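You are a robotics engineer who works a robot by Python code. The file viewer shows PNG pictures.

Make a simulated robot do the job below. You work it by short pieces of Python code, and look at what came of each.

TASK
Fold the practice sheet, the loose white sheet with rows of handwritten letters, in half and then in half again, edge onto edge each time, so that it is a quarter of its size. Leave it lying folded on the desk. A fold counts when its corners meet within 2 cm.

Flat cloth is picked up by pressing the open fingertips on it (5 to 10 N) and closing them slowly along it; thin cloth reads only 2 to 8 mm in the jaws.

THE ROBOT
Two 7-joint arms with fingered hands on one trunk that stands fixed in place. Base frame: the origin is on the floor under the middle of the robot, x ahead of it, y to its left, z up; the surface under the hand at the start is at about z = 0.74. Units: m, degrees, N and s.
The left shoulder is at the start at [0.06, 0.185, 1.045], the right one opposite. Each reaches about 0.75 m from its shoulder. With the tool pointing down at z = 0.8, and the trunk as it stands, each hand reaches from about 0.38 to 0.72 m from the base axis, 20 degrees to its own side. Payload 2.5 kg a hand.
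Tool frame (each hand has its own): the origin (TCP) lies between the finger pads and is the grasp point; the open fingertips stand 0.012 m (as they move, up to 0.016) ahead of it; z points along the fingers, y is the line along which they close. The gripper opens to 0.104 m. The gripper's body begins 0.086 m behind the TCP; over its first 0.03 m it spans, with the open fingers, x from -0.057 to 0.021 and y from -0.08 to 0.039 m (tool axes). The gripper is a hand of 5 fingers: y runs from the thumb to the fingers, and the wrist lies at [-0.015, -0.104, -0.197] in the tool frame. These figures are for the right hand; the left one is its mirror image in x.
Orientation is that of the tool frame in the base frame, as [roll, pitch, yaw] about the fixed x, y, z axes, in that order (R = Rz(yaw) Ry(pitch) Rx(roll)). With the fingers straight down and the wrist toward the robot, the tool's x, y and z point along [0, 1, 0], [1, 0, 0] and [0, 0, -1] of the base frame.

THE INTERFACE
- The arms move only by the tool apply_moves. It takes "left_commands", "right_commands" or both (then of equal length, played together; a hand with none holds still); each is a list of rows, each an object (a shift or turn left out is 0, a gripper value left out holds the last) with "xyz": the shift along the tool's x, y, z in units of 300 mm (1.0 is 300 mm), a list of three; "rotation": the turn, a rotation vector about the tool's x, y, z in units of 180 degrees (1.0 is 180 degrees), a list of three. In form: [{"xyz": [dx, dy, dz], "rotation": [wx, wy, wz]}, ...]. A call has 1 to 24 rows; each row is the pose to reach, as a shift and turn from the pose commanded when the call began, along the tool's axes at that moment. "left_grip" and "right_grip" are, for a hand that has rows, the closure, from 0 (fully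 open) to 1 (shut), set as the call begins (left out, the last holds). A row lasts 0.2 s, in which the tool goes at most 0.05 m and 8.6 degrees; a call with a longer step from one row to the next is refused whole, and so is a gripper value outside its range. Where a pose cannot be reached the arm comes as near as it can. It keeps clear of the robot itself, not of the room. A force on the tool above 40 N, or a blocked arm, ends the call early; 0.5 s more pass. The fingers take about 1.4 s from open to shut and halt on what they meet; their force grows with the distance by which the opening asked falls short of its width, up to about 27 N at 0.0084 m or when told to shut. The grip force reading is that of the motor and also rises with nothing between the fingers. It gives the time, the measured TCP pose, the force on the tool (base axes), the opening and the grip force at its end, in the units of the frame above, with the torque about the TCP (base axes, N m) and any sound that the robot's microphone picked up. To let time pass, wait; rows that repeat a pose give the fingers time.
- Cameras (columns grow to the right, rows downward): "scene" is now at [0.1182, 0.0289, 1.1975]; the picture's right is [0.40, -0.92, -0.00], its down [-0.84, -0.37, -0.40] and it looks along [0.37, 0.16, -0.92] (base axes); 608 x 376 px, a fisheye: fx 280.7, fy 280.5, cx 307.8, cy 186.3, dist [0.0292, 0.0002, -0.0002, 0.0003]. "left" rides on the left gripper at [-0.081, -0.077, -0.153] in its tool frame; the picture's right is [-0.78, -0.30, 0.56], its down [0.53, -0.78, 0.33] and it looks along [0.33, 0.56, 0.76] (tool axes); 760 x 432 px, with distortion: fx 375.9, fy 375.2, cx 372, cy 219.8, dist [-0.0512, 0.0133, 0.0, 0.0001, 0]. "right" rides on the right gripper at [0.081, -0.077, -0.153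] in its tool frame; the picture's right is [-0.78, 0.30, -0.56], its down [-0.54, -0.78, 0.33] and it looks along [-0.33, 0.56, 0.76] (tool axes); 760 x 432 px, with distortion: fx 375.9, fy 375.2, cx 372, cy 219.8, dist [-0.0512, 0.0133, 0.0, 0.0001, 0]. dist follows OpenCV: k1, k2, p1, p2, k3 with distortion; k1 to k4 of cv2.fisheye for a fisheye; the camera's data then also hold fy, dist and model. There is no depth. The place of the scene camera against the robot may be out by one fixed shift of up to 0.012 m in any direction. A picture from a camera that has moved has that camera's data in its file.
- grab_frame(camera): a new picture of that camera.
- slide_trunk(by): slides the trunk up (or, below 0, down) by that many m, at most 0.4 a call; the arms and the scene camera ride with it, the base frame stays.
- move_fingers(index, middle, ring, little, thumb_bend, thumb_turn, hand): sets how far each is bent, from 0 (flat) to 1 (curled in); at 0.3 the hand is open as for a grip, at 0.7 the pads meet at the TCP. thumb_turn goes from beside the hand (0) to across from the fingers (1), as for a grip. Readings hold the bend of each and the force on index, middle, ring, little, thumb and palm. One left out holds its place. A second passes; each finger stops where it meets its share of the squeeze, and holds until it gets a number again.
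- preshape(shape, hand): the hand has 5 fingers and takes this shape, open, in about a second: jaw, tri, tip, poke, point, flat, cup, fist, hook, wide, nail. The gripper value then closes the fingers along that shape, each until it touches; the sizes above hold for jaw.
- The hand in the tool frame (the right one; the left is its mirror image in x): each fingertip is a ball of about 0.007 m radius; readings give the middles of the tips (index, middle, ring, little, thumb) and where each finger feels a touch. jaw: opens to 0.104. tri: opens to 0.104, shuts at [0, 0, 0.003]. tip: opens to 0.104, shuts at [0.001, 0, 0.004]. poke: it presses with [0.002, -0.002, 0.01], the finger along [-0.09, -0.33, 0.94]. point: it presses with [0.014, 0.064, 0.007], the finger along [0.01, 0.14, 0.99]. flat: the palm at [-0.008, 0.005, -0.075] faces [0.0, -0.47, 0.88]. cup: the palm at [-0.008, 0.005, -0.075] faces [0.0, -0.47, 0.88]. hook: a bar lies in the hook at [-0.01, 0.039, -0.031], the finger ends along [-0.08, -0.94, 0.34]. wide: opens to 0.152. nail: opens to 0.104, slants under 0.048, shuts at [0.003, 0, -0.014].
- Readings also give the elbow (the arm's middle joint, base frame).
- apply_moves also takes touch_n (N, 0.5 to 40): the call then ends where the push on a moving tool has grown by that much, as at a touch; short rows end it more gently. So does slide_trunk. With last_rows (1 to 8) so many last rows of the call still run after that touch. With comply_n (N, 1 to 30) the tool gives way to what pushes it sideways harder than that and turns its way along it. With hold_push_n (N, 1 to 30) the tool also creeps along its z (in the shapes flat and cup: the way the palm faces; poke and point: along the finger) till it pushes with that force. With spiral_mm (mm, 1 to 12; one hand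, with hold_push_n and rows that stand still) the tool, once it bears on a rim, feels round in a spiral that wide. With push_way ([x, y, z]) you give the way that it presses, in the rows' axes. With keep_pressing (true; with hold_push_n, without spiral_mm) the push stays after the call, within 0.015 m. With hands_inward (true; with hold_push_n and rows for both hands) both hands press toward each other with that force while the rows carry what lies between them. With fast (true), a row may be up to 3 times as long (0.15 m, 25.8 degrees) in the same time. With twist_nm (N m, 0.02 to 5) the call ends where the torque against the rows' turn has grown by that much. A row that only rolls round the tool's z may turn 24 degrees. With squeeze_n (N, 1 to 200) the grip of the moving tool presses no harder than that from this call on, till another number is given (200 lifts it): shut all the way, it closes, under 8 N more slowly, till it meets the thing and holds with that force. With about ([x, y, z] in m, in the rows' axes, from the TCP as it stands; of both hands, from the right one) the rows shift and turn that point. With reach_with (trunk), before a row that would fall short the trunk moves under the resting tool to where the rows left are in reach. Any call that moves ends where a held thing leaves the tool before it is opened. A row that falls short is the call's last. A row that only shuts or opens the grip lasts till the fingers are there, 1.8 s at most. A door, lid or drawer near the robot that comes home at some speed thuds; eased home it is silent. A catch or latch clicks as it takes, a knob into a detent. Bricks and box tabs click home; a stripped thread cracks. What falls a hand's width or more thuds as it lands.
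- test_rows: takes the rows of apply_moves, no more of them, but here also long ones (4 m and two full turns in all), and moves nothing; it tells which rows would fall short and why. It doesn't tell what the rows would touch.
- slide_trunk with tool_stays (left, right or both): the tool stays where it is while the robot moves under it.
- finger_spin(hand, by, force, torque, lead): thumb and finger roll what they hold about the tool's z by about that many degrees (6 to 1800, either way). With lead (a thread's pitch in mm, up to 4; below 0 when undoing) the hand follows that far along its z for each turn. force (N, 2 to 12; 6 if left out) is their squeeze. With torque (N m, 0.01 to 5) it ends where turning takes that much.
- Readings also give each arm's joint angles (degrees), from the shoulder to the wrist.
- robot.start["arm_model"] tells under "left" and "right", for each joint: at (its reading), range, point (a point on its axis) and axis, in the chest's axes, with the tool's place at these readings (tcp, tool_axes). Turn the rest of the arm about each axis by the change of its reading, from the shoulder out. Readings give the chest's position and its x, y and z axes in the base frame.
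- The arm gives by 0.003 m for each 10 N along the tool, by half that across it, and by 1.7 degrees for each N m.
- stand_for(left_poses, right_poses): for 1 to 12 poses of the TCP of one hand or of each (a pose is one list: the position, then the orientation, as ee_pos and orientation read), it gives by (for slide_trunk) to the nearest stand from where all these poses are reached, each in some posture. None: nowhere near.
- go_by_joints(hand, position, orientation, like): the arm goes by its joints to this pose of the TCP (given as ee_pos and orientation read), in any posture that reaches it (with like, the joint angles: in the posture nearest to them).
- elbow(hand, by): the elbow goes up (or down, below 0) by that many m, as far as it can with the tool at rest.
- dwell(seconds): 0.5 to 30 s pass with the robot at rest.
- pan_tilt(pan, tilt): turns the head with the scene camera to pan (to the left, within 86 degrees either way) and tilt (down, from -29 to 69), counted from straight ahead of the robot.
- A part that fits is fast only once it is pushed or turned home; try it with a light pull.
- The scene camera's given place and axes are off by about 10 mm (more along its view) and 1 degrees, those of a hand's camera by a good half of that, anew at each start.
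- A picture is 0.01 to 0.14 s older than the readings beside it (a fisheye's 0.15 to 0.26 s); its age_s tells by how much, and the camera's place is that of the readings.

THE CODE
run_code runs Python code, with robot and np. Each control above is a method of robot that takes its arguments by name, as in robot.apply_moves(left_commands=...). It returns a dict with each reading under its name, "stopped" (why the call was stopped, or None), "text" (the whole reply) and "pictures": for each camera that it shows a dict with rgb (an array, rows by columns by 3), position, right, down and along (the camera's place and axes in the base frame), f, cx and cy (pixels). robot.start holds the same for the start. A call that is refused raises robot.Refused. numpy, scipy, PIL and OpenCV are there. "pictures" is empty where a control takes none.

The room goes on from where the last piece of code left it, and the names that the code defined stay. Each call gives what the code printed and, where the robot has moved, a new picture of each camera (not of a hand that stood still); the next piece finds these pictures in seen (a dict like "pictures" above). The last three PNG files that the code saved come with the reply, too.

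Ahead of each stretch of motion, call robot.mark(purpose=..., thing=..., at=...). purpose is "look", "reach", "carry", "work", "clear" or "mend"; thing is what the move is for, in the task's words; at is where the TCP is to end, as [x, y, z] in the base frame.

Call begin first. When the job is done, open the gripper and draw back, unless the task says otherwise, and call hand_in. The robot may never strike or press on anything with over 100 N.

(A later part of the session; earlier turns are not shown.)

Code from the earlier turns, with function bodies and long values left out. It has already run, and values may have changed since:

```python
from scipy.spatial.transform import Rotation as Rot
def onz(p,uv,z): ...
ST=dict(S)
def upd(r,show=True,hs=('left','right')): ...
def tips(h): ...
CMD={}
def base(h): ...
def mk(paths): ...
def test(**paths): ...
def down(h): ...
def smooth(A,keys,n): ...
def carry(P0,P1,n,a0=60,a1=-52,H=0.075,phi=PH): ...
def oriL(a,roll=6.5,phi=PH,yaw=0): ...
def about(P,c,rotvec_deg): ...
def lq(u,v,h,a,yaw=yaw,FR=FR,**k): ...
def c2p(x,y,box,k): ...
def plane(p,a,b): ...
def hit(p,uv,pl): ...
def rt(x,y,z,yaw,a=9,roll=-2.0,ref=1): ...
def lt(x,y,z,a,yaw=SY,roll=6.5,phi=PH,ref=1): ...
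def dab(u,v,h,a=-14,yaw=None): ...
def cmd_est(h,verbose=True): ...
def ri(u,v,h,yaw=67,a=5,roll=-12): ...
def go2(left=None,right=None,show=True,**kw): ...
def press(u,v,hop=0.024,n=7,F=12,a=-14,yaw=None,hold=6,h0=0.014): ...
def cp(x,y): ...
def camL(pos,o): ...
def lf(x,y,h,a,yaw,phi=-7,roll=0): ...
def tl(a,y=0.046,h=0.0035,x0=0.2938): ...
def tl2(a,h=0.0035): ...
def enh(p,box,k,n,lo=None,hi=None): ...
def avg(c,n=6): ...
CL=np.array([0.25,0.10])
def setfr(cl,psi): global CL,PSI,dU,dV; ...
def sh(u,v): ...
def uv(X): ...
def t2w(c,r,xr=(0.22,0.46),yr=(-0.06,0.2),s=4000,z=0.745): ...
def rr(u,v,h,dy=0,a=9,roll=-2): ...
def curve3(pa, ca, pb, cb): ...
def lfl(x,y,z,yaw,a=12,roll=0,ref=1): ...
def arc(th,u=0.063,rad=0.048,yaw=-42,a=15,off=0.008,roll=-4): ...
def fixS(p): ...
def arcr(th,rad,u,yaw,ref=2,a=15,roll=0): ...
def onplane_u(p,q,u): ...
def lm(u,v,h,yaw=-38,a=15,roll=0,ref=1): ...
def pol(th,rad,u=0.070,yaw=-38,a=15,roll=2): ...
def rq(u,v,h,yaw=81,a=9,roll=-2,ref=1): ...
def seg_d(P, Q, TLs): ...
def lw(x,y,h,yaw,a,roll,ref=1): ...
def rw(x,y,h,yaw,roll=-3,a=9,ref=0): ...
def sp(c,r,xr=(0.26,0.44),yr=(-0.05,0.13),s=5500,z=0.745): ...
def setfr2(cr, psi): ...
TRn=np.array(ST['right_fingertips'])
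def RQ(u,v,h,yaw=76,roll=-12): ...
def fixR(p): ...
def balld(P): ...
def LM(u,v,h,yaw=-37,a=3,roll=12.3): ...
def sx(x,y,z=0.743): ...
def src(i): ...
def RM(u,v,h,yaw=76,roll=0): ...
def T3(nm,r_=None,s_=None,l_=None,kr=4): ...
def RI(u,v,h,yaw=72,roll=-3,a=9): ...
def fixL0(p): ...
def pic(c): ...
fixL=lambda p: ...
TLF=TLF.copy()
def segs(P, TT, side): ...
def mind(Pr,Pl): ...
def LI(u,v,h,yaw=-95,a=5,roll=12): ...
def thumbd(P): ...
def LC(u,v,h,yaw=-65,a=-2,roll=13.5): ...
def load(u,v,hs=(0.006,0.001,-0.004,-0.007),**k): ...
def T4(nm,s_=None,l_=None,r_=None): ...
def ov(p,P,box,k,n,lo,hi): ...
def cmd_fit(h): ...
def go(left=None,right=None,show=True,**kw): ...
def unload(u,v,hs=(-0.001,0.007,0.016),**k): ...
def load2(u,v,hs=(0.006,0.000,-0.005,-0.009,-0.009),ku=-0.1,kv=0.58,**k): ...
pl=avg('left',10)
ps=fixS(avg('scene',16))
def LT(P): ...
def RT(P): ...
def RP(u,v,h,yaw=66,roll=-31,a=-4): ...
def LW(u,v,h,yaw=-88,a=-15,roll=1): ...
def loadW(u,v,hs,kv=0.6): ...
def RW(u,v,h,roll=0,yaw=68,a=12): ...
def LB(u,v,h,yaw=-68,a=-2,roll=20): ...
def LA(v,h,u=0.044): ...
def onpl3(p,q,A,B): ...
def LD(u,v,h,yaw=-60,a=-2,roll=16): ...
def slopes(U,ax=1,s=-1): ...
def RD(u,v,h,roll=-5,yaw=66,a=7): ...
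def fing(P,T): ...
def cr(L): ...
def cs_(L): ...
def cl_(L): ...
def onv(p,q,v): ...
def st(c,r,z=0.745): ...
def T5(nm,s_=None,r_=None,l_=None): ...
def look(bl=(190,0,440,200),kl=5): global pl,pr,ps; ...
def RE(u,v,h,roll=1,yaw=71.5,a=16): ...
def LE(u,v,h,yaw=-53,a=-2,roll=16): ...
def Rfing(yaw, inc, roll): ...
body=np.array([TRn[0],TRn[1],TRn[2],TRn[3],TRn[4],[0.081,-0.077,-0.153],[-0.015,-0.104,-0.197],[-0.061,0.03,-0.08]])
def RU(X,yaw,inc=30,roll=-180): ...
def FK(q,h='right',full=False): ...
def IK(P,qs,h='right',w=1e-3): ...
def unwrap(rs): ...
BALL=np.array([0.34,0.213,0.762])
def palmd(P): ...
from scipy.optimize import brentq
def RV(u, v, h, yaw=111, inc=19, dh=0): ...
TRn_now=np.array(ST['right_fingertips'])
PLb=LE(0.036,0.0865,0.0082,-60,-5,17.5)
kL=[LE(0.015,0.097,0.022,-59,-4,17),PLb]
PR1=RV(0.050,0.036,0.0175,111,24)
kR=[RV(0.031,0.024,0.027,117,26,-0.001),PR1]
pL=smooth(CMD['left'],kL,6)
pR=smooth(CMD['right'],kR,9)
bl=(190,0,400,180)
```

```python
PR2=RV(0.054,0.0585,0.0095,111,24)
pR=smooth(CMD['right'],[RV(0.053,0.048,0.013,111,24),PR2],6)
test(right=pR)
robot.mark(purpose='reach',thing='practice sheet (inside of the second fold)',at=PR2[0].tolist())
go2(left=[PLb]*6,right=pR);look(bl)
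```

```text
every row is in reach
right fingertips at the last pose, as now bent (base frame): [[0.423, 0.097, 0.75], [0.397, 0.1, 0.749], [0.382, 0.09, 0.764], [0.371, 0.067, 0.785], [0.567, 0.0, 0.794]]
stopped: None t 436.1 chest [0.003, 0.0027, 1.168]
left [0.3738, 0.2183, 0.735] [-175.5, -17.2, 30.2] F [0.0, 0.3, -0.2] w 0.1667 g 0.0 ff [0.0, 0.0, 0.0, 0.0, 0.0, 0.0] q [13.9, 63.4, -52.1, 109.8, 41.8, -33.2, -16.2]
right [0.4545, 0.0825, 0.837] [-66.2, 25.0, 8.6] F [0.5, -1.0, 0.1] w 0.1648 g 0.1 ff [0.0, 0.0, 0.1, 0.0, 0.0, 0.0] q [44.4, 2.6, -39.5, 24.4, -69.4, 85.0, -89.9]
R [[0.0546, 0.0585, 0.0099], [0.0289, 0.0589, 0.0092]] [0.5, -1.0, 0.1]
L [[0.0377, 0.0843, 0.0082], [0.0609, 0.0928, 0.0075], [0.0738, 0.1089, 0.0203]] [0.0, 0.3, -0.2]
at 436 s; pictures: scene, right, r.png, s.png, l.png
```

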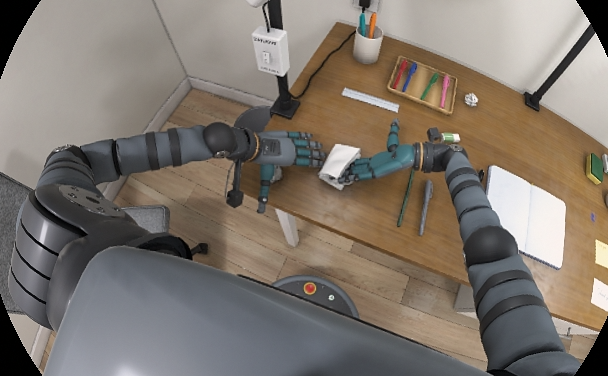

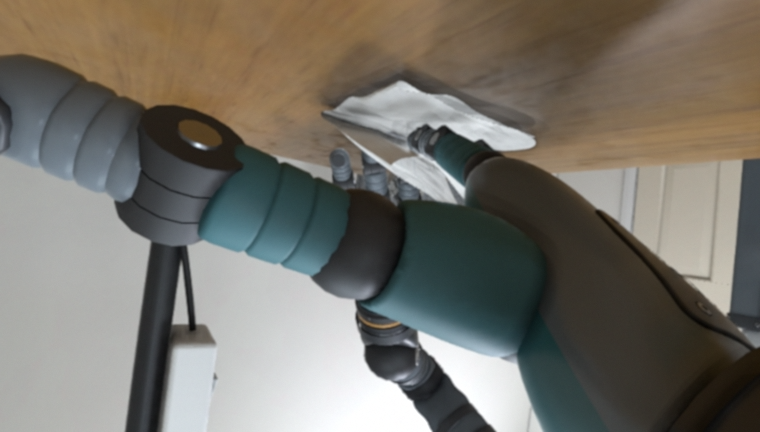

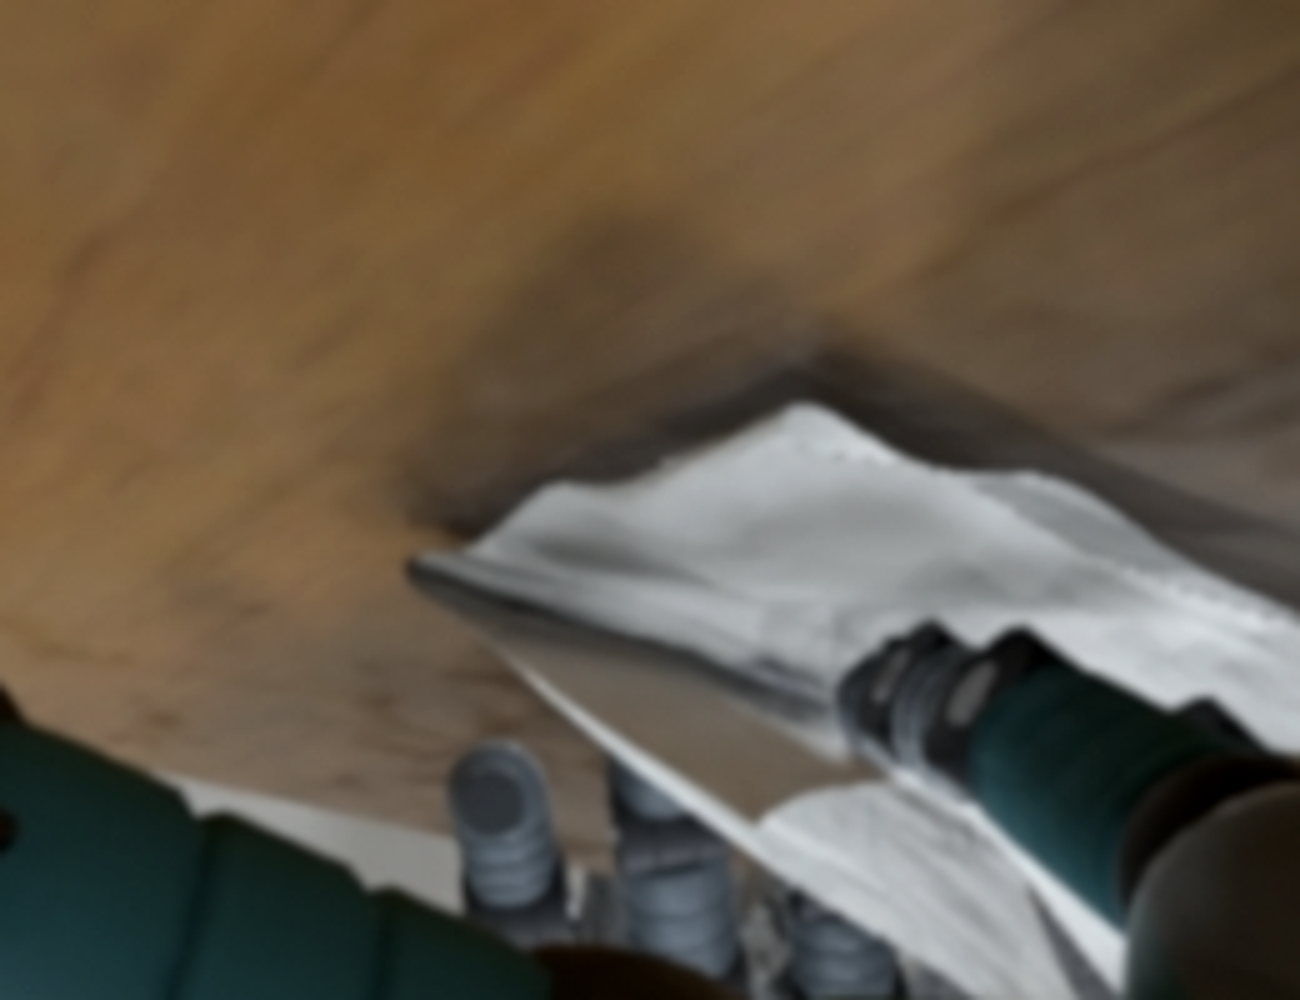

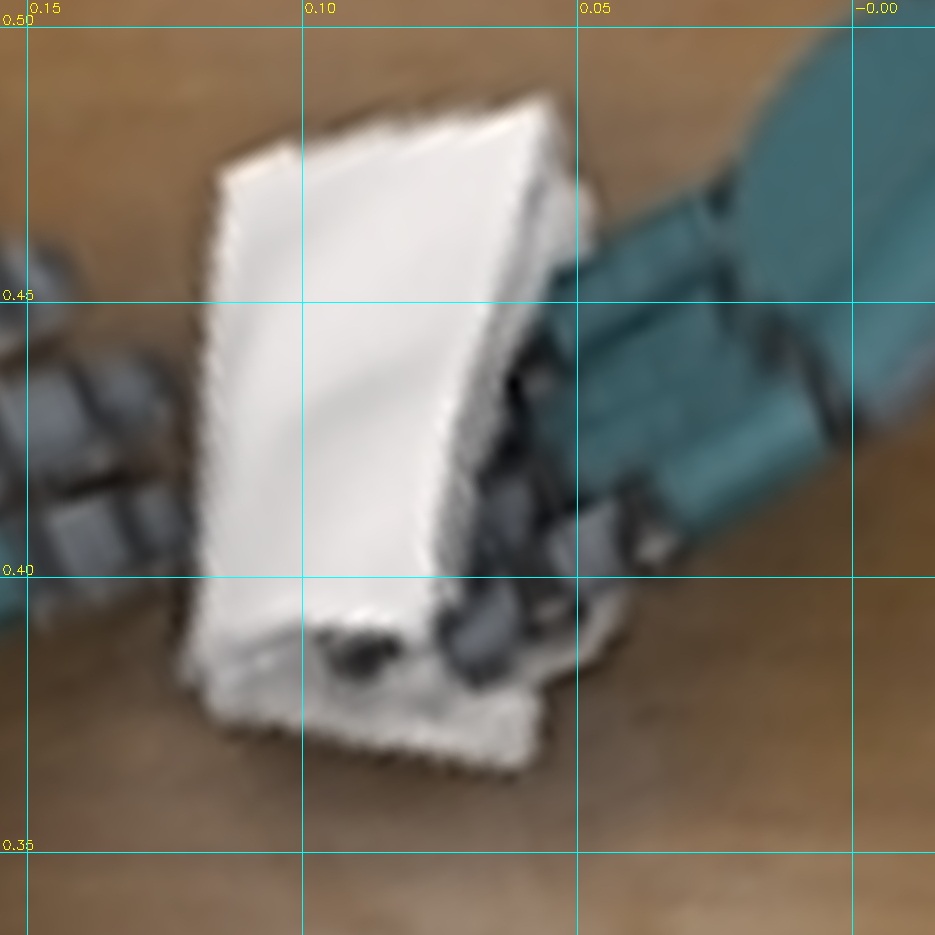

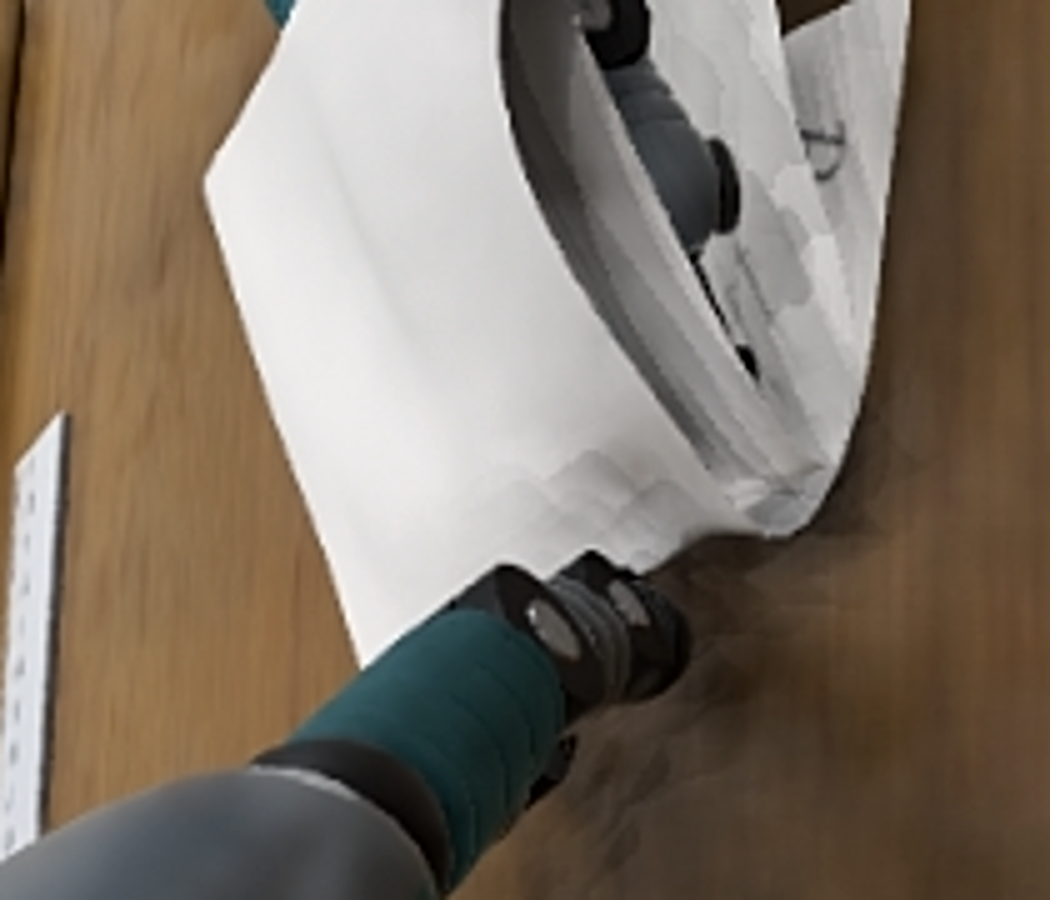

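```python
old=(CL.copy(),-6)
setfr2(np.array([0.331,0.018]),-6)
PR3=RV(0.054,0.0585,0.024,111,14)
PL3=LE(0.029,0.0865,0.018,-69,-2,16)
A=CMD['right'];B=CMD['left']
def lin(A,B,t): return (A[0]*(1-t)+B[0]*t,(Rot.from_matrix(A[1])*Rot.from_rotvec(t*Rot.from_matrix(A[1].T@B[1]).as_rotvec())).as_matrix())
def linT(A,B,t,ref,dz=0):
    # interpolate a fingertip, not the TCP
    R=lin(A,B,t)[1];X=(A[0]+A[1]@ref)*(1-t)+(B[0]+B[1]@ref)*t;return (X-R@ref+[0,0,dz],R)
ts=[0.06,0.17,0.31,0.46,0.61,0.75,0.87,0.96,1.0]
pR=[linT(A,PR3,t,TRn[0],-0.008*np.sin(np.pi*t)*t) for t in ts];pL=[linT(B,PL3,t,TLF[0]) for t in ts]
print([palmd(P).min().item() for P in pL],[balld(P).item() for P in pL]);print([np.round(RT(P)[:2,2],4).tolist() for P in pR])
print(np.round(RT(RV(0.054,0.0585,0.007,111,14)),4),np.round(PR3[0]+body[5:]@PR3[1].T,3))
test(left=pL,right=pR+[RV(0.054,0.0585,0.005,111,14)])
```

```text
[0.02, 0.022, 0.024, 0.026, 0.029, 0.031, 0.033, 0.035, 0.036] [0.091, 0.09, 0.089, 0.088, 0.087, 0.086, 0.086, 0.086, 0.086]
[[0.0103, 0.0103], [0.0113, 0.0113], [0.0119, 0.012], [0.0125, 0.0125], [0.0138, 0.0138], [0.0161, 0.0161], [0.0194, 0.0194], [0.0225, 0.0225], [0.024, 0.024]]
[[ 0.054   0.0585  0.007 ]
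 [ 0.0278  0.0593  0.007 ]
 [ 0.0149  0.0434  0.0185]
 [ 0.0076  0.0163  0.0341]
 [ 0.2097 -0.0255  0.0367]] [[ 0.529 -0.107  0.792]
 [ 0.454 -0.181  0.822]
 [ 0.353 -0.028  0.802]]
right hand would fall short: row 10 (row 10: the arm is stretched; short by 0.009 m and 0.0 degrees; the last pose is in reach with the trunk moved by -0.1 m; with reach_with the robot looks for a place from which the rows are in reach)
left fingertips at the last pose, as now bent (base frame): [[0.37, 0.1, 0.759], [0.395, 0.101, 0.758], [0.41, 0.114, 0.77], [0.419, 0.141, 0.789], [0.216, 0.191, 0.795]]
right fingertips at the last pose, as now bent (base frame): [[0.39, 0.07, 0.746], [0.365, 0.072, 0.745], [0.35, 0.059, 0.757], [0.339, 0.032, 0.773], [0.537, -0.03, 0.775]]
at 436 s; pictures: scene
```

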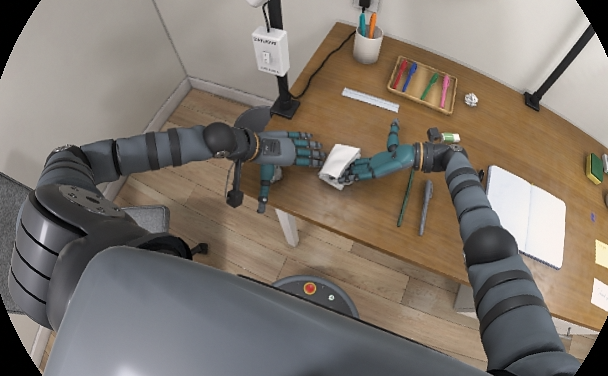

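```python
def p6(P): return [float(x) for x in P[0]]+[float(x) for x in Rot.from_matrix(P[1]).as_euler('xyz',degrees=True)]
Rs=[RV(0.054,0.0585,0.005,111,18),RV(0.094,0.0585,0.005,111,18)]
Ls=[LE(0.029,0.075,0.007,-69),LE(0.07,0.075,0.007,-69),LE(0.0,0.075,0.007,-69)]
print(robot.stand_for(left_poses=[p6(P) for P in Ls],right_poses=[p6(P) for P in Rs])['text'])
print(robot.stand_for(right_poses=[p6(Rs[0])])['text'])
c0=list(ST['chest position'])
for dz in(0,-0.04,-0.08):
    ST['chest position']=[c0[0],c0[1],c0[2]+dz]
    for P in Rs: q,e=IK(P,np.array(ST['right_joint angles'],float));print(dz,'R',np.round(q),round(e,2),np.round(FK(q,full=True)[2][3],2))
    for P in Ls: q,e=IK(P,np.array(ST['left_joint angles'],float),'left');print(dz,'L',np.round(q),round(e,2),np.round(FK(q,'left',full=True)[2][3],2),palmd(P),balld(P))
ST['chest position']=c0
print(np.round(Rs[0][0]+body[4:]@Rs[0][1].T,3))
```

```text
by: -0.3
by: -0.2
0 R [  40.    5.  -37.   21.  -66.   93. -101.] 0.0 [ 0.25 -0.2   0.97]
0 R [  48.    3.  -40.    9.  -63.   93. -103.] 1.85 [ 0.27 -0.18  1.  ]
0 L [ 16.  63. -58. 110.  49. -29. -28.] 0.0 [0.11 0.42 1.04] [0.034 0.032] 0.082
0 L [ 22.  57. -58. 103.  58. -33. -36.] 0.0 [0.13 0.4  1.02] [0.034 0.02 ] 0.104
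0 L [ 10.  66. -57. 115.  42. -27. -22.] 0.0 [0.09 0.43 1.05] [0.033 0.051] 0.072
-0.04 R [ 34.  13. -36.  47. -64.  88. -85.] 0.0 [ 0.22 -0.23  0.92]
-0.04 R [  51.    2.  -37.    9.  -65.   97. -100.] 0.24 [ 0.28 -0.18  0.97]
-0.04 L [ 17.  67. -55. 118.  51. -34. -25.] 0.0 [0.11 0.43 1.02] [0.034 0.032] 0.082
-0.04 L [ 23.  61. -54. 110.  58. -38. -33.] 0.0 [0.13 0.41 1.  ] [0.034 0.02 ] 0.104
-0.04 L [ 11.  72. -54. 123.  44. -31. -19.] 0.0 [0.09 0.44 1.03] [0.033 0.051] 0.072
-0.08 R [ 32.  17. -35.  60. -63.  85. -76.] 0.0 [ 0.21 -0.25  0.88]
-0.08 R [ 43.  11. -35.  39. -64.  91. -82.] 0.0 [ 0.25 -0.22  0.9 ]
-0.08 L [ 19.  71. -51. 124.  55. -38. -23.] 0.0 [0.1  0.44 1.  ] [0.034 0.032] 0.082
-0.08 L [ 25.  64. -51. 116.  61. -43. -30.] 0.0 [0.13 0.42 0.97] [0.034 0.02 ] 0.104
-0.08 L [ 14.  77. -51. 130.  49. -34. -17.] 0.0 [0.09 0.45 1.02] [0.033 0.051] 0.072
[[ 0.536 -0.028  0.781]
 [ 0.527 -0.105  0.786]
 [ 0.452 -0.176  0.822]
 [ 0.353 -0.025  0.792]]
at 436 s; pictures: scene
```

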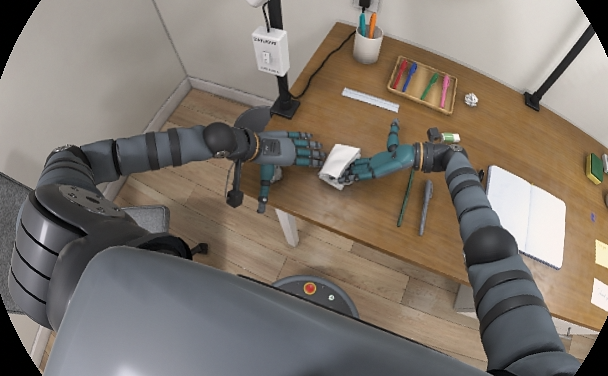

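```python
PR3=RV(0.054,0.0585,0.024,111,18)
pR=[linT(A,PR3,t,TRn[0],-0.006*np.sin(np.pi*t)*t) for t in ts]
test(left=pL,right=pR)
robot.mark(purpose='carry',thing='practice sheet (nearer, to bend its lower half at the fold)',at=PR3[0].tolist())
go2(left=pL,right=pR)
r=upd(robot.slide_trunk(by=-0.08,tool_stays='both'));cmd_fit('left');cmd_fit('right')
XR=(0.305,0.475);YR=(-0.04,0.13)
look(bl)
```

```text
every row is in reach
left fingertips at the last pose, as now bent (base frame): [[0.37, 0.1, 0.759], [0.395, 0.101, 0.758], [0.41, 0.114, 0.77], [0.419, 0.141, 0.789], [0.216, 0.191, 0.795]]
right fingertips at the last pose, as now bent (base frame): [[0.391, 0.07, 0.765], [0.365, 0.073, 0.764], [0.35, 0.061, 0.777], [0.339, 0.035, 0.795], [0.536, -0.028, 0.8]]
stopped: stopped in row 5 (left hand): the held thing left the tool; the commanded pose is now the measured one t 437.5 chest [0.0031, 0.0028, 1.168]
left [0.3655, 0.2123, 0.737] [-176.7, -16.7, 26.8] F [0.5, 1.0, 0.2] w 0.1667 g 0.1 ff [0.0, 0.0, 0.0, 0.0, 0.0, 0.1] q [14.6, 65.0, -54.1, 110.7, 45.8, -30.4, -21.0]
right [0.4406, 0.0676, 0.8415] [-63.0, 24.3, 10.7] F [0.5, -0.6, 0.2] w 0.1648 g 0.1 ff [0.1, 0.0, 0.1, 0.1, 0.0, 0.1] q [40.4, 6.2, -38.5, 31.3, -67.7, 86.5, -89.6]
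stopped: None t 439.7 chest [0.0026, 0.0023, 1.168]
left [0.3504, 0.1975, 0.7397] [-178.1, -15.7, 21.0] F [0.5, -0.1, 0.3] w 0.1667 g 0.0 ff [0.0, 0.0, 0.0, 0.1, 0.0, 0.1] q [16.7, 66.5, -57.9, 112.1, 53.3, -28.1, -29.8]
right [0.4198, 0.0453, 0.8503] [-58.4, 22.5, 13.1] F [-0.9, -0.3, 0.5] w 0.1648 g 0.1 ff [0.1, 0.0, 0.0, 0.0, 0.0, 0.0] q [34.3, 11.2, -36.4, 41.0, -64.8, 88.4, -89.7]
stopped: None t 441.6 chest [0.0036, 0.0015, 1.0888]
left [0.3504, 0.1968, 0.7409] [-178.1, -15.7, 21.0] F [0.2, 0.6, 0.4] w 0.1667 g 0.0 ff [0.0, 0.0, 0.1, 0.0, 0.0, 0.0] q [21.5, 75.8, -52.8, 125.3, 59.9, -36.1, -25.3]
right [0.4199, 0.0454, 0.8513] [-58.4, 22.6, 13.0] F [0.2, -0.9, 0.6] w 0.1648 g 0.1 ff [0.0, 0.0, 0.0, 0.1, 0.0, 0.1] q [31.2, 18.5, -34.1, 67.2, -63.7, 83.3, -70.3]
R [[0.0531, 0.0588, 0.0263], [0.0273, 0.0587, 0.0256]] [0.2, -0.9, 0.6]
L [[0.0296, 0.085, 0.0188], [0.054, 0.0894, 0.0178], [0.0695, 0.1036, 0.0298]] [0.2, 0.6, 0.4]
at 442 s; pictures: scene, right, left, r.png, s.png, l.png
```

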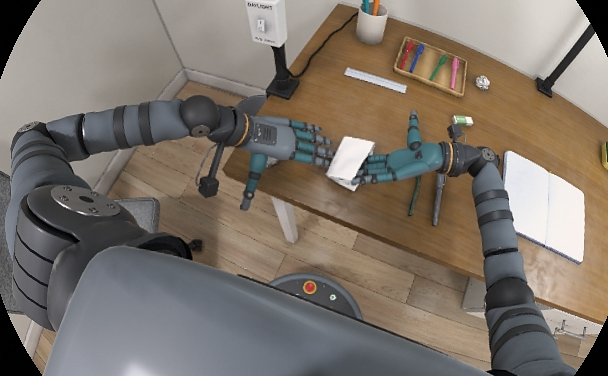

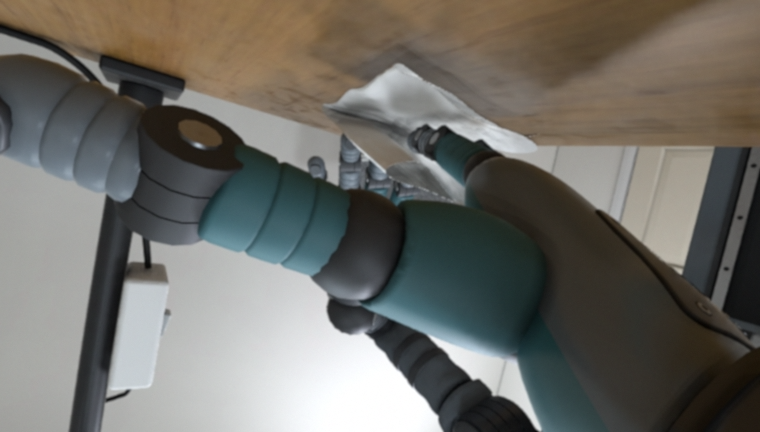

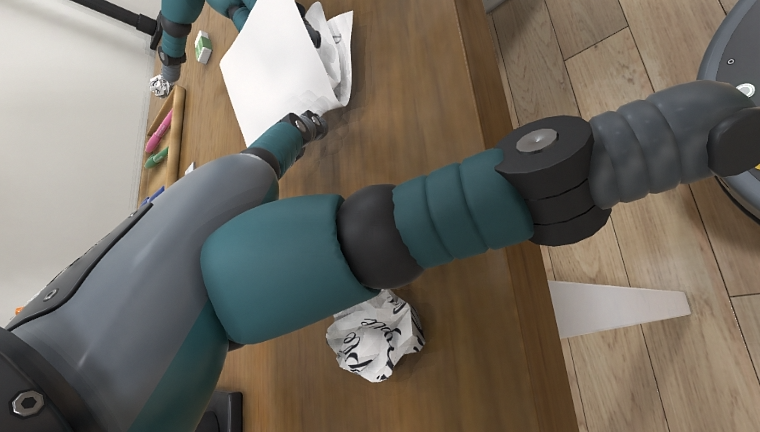

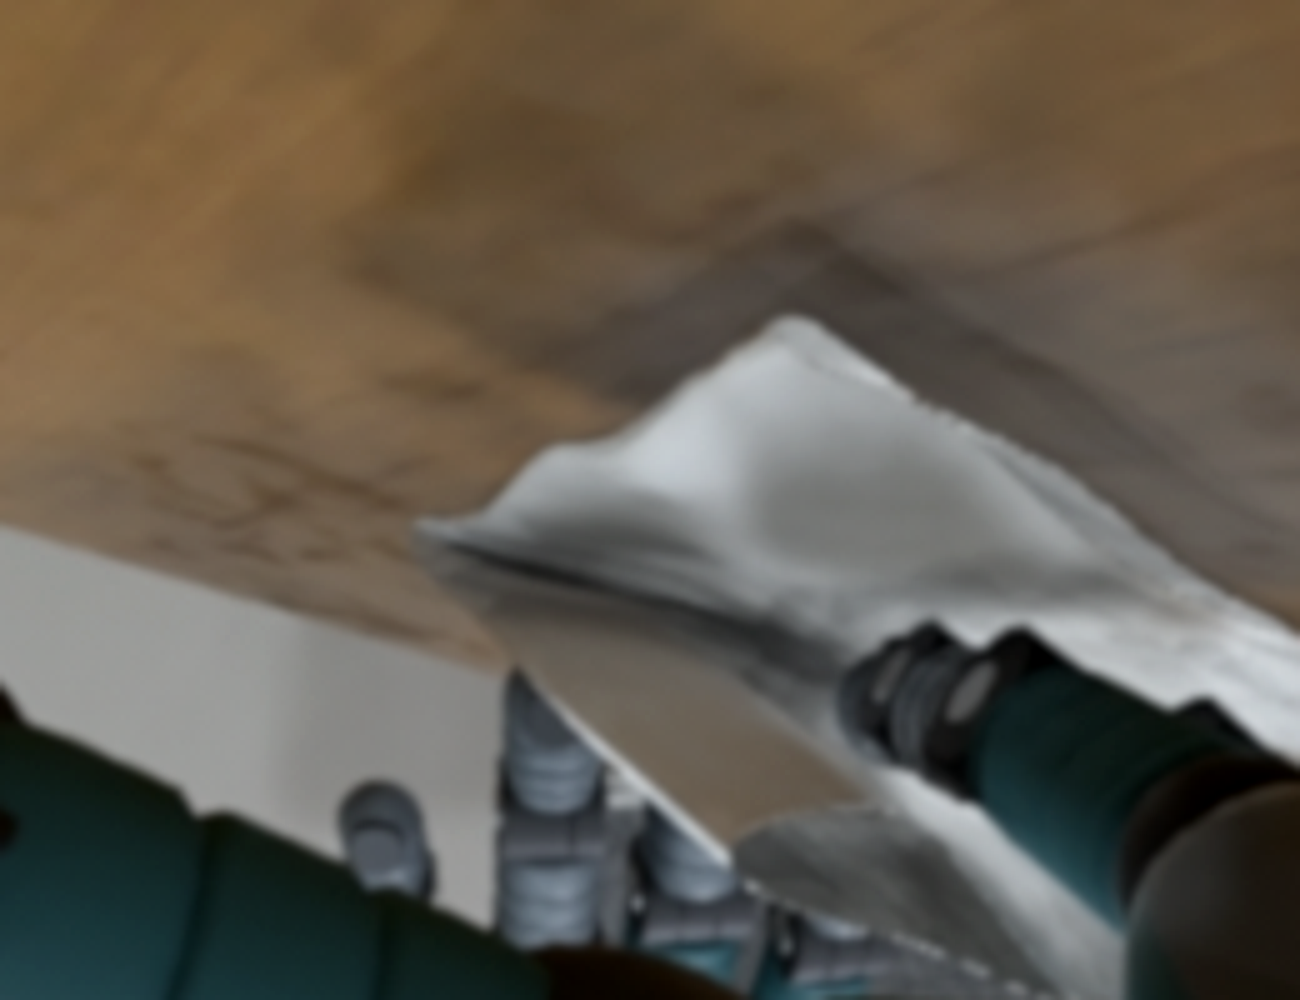

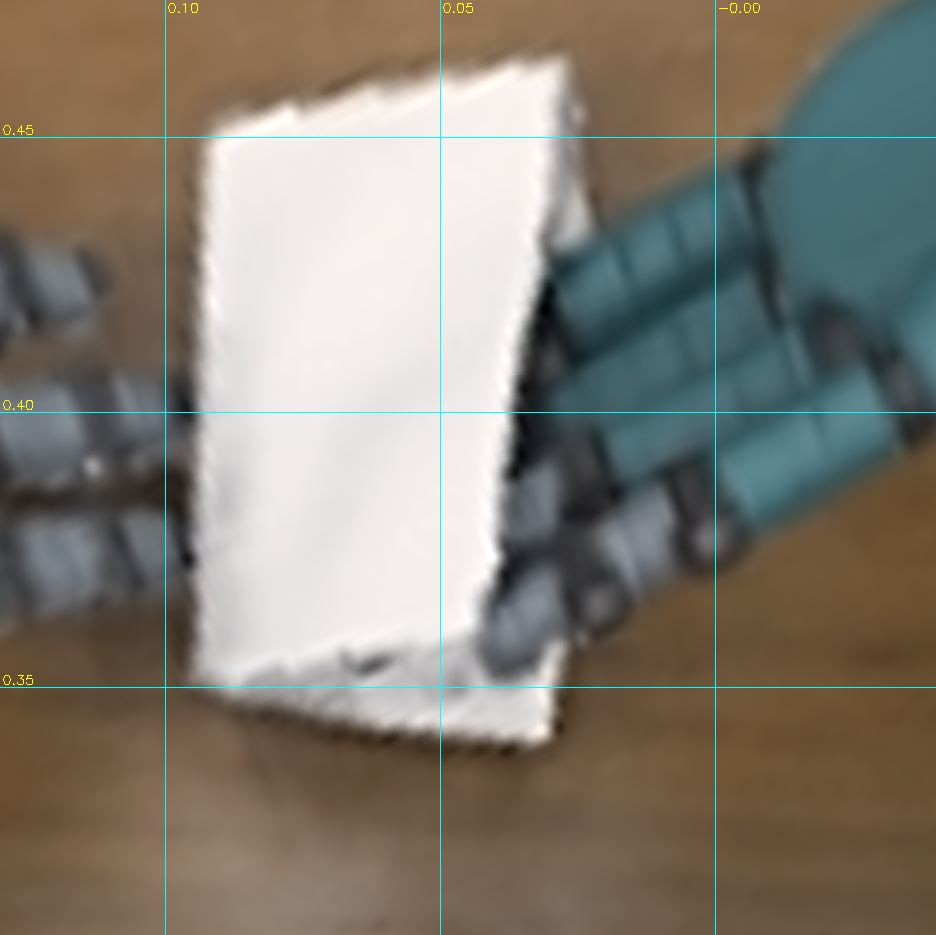

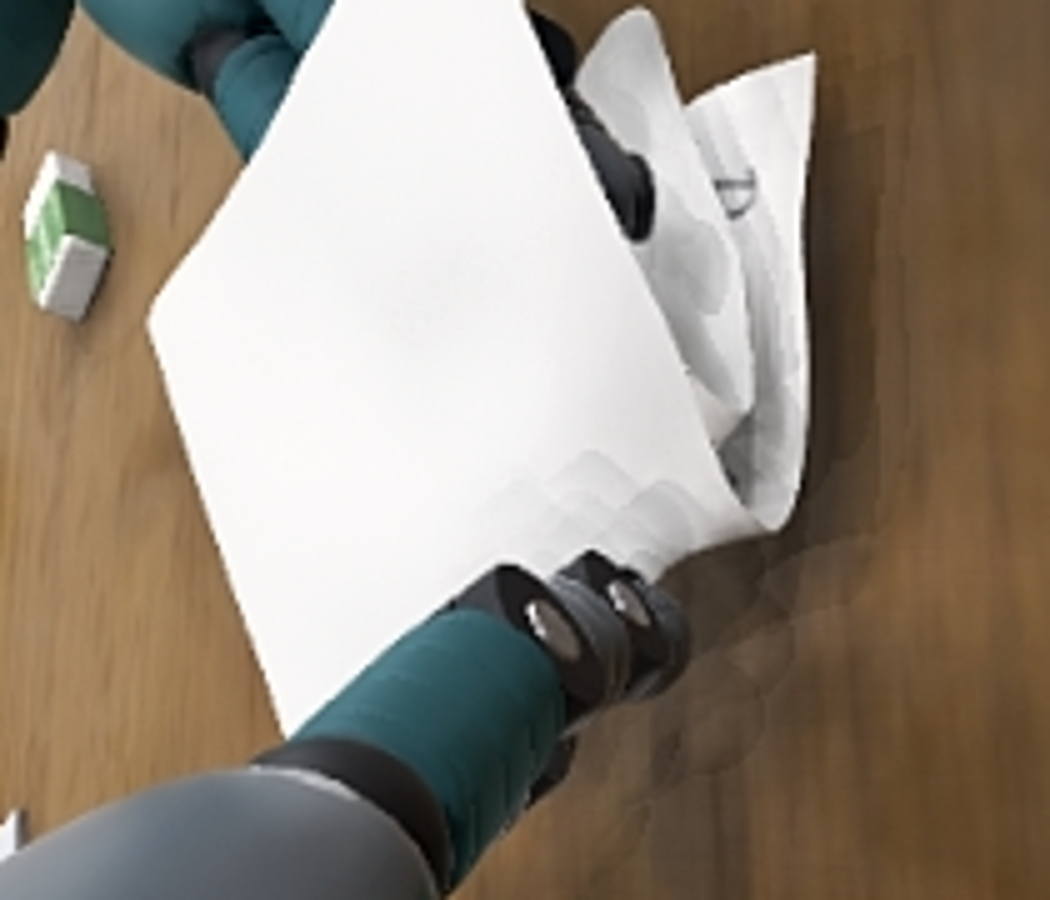

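```python
F1=T4('fold far',s_=(205,138),r_=(412,528))
CRt=T4('CR top',s_=(568,58),r_=(735,858),l_=(148,322))
CLb=T4('CL bot',s_=(585,112),r_=(790,315))
F0=T4('fold near',s_=(196,680),l_=(775,530))
LLb=T4('LL',s_=(550,742),l_=(814,53))
print(np.round(uv(tips('right')),4))
```

```text
fold far [0.1033 0.0847 0.0163] [array([-0. , -0.1]), array([ 0.3, -0.1])]
CR top [0.1016 0.0198 0.0524] [array([ 0.3, -1.1]), array([5.9, 1.4]), array([0.1, 6.1])]
CL bot [0.1158 0.0158 0.0101] [array([0.5, 1.6]), array([-8.6,  2.7])]
fold near [0.0094 0.0774 0.0144] [array([-0.1, -0.8]), array([ 2.2, -1.7])]
LL [0.0063 0.0133 0.0119] [array([-0. , -0.9]), array([ 2.2, -1.7])]
[[ 0.0531  0.0588  0.0263]
 [ 0.0273  0.0587  0.0256]
 [ 0.0139  0.0454  0.0386]
 [ 0.0063  0.0195  0.056 ]
 [ 0.2078 -0.0248  0.0615]]
at 442 s; pictures: none, as the robot has not moved
```

```python
TLn=np.array(ST['left_fingertips']);TRn=np.array(ST['right_fingertips']);print(TLn,TRn)
def LF(u,v,h,yaw=-78,a=-2,dh=0):
    # left index tip at (u,v,h), the middle tip dh higher (tips as they are bent now)
    f=lambda r:(LC(0,0,0,yaw,a,r)[1]@(TLn[1]-TLn[0]))[2]-dh
    R=LC(0,0,0,yaw,a,brentq(f,-20,50))[1];return (np.r_[sh(u,v),0.74+h]-R@TLn[0],R)
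def LTn(P): return uv(P[0]+TLn@P[1].T)
for yaw in(-72,-76,-79):
    P=LF(0.028,0.075,0.0078,yaw);print(yaw,np.round(LTn(P)[:3],4).tolist(),palmd(P),balld(P))
print(np.round(RT(RV(0.053,0.0588,0.008,111,18))[:2],4),np.round(RT(RV(0.053,0.0588,0.008,109.5,18))[:2],4))
```

```text
[[-0.0117  0.0969 -0.0251]
 [ 0.0108  0.1043 -0.018 ]
 [ 0.0336  0.0985 -0.0239]
 [ 0.0552  0.0763 -0.0371]
 [-0.1072 -0.0462 -0.0857]] [[ 0.011   0.0911 -0.0189]
 [-0.0112  0.104  -0.0171]
 [-0.032   0.095  -0.0212]
 [-0.0531  0.0749 -0.0347]
 [ 0.1074 -0.0434 -0.0881]]
-72 [[0.028, 0.075, 0.0078], [0.0525, 0.0781, 0.0078], [0.0683, 0.0912, 0.0207]] [0.033 0.029] 0.084
-76 [[0.028, 0.075, 0.0078], [0.0527, 0.0764, 0.0078], [0.0694, 0.0884, 0.0207]] [0.031 0.023] 0.086
-79 [[0.028, 0.075, 0.0078], [0.0527, 0.0751, 0.0078], [0.07, 0.0862, 0.0207]] [0.029 0.02 ] 0.089
[[0.053  0.0588 0.008 ]
 [0.0273 0.0589 0.008 ]] [[0.053  0.0588 0.008 ]
 [0.0273 0.0596 0.008 ]]
at 442 s; pictures: none, as the robot has not moved
```

```python
PR4=RV(0.053,0.0588,0.032,111,17)
PL4=LF(0.027,0.0755,0.0080,-78,0)
kL=[LF(0.029,0.0885,0.0135,-73,-1.5),LF(0.028,0.0865,0.0088,-76.5,-0.5),PL4]
pL=smooth(CMD['left'],kL,8);pR=smooth(CMD['right'],[PR4],4)+[PR4]*4
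print([np.round(LTn(P)[0],4).tolist() for P in pL],palmd(PL4))
test(left=pL,right=pR)
robot.mark(purpose='reach',thing='practice sheet (under the second fold)',at=PL4[0].tolist())
go2(left=pL,right=pR);look(bl)
```

```text
[[0.0292, 0.0854, 0.0172], [0.0292, 0.0863, 0.0162], [0.0291, 0.0875, 0.0147], [0.0289, 0.0891, 0.0127], [0.0286, 0.0899, 0.0106], [0.0281, 0.0874, 0.009], [0.0275, 0.0815, 0.0083], [0.027, 0.0755, 0.008]] [0.026 0.017]
every row is in reach
left fingertips at the last pose, as now bent (base frame): [[0.366, 0.091, 0.749], [0.391, 0.087, 0.748], [0.408, 0.098, 0.761], [0.42, 0.123, 0.779], [0.23, 0.208, 0.777]]
right fingertips at the last pose, as now bent (base frame): [[0.39, 0.071, 0.772], [0.365, 0.074, 0.772], [0.35, 0.062, 0.785], [0.339, 0.036, 0.803], [0.536, -0.029, 0.802]]
stopped: stopped in row 4 (left hand): the held thing left the tool; the commanded pose is now the measured one t 442.8 chest [0.0036, 0.0015, 1.0888]
left [0.3552, 0.1979, 0.7384] [-178.6, -17.0, 18.5] F [1.3, 0.4, -0.8] w 0.1667 g 0.0 ff [0.1, 0.0, 0.0, 0.0, 0.0, 0.0] q [22.0, 75.6, -53.6, 123.5, 63.0, -34.2, -31.4]
right [0.4211, 0.0442, 0.8541] [-57.8, 23.4, 13.0] F [0.1, 0.0, 0.9] w 0.1648 g 0.0 ff [0.1, 0.0, 0.0, 0.0, 0.0, 0.0] q [31.2, 18.5, -33.8, 67.4, -63.0, 83.3, -69.3]
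stopped: None t 444.4 chest [0.0037, 0.0014, 1.0888]
left [0.3646, 0.1887, 0.7287] [179.9, -17.7, 12.1] F [0.5, 0.2, -0.1] w 0.1667 g 0.1 ff [0.0, 0.0, 0.0, 0.1, 0.1, 0.0] q [24.4, 72.2, -55.5, 118.1, 73.6, -33.7, -47.7]
right [0.4203, 0.0438, 0.8559] [-57.4, 24.3, 13.1] F [0.9, 0.4, 0.0] w 0.1648 g 0.1 ff [0.0, 0.0, 0.1, 0.0, 0.0, 0.0] q [31.3, 18.7, -33.8, 67.6, -62.6, 83.4, -68.1]
R [[0.0509, 0.0579, 0.0321], [0.0252, 0.0579, 0.0323]] [0.9, 0.4, 0.0]
L [[0.0278, 0.0754, 0.0092], [0.0525, 0.0756, 0.0093], [0.0696, 0.0874, 0.0218]] [0.5, 0.2, -0.1]
at 444 s; pictures: scene, right, left, r.png, s.png, l.png
```

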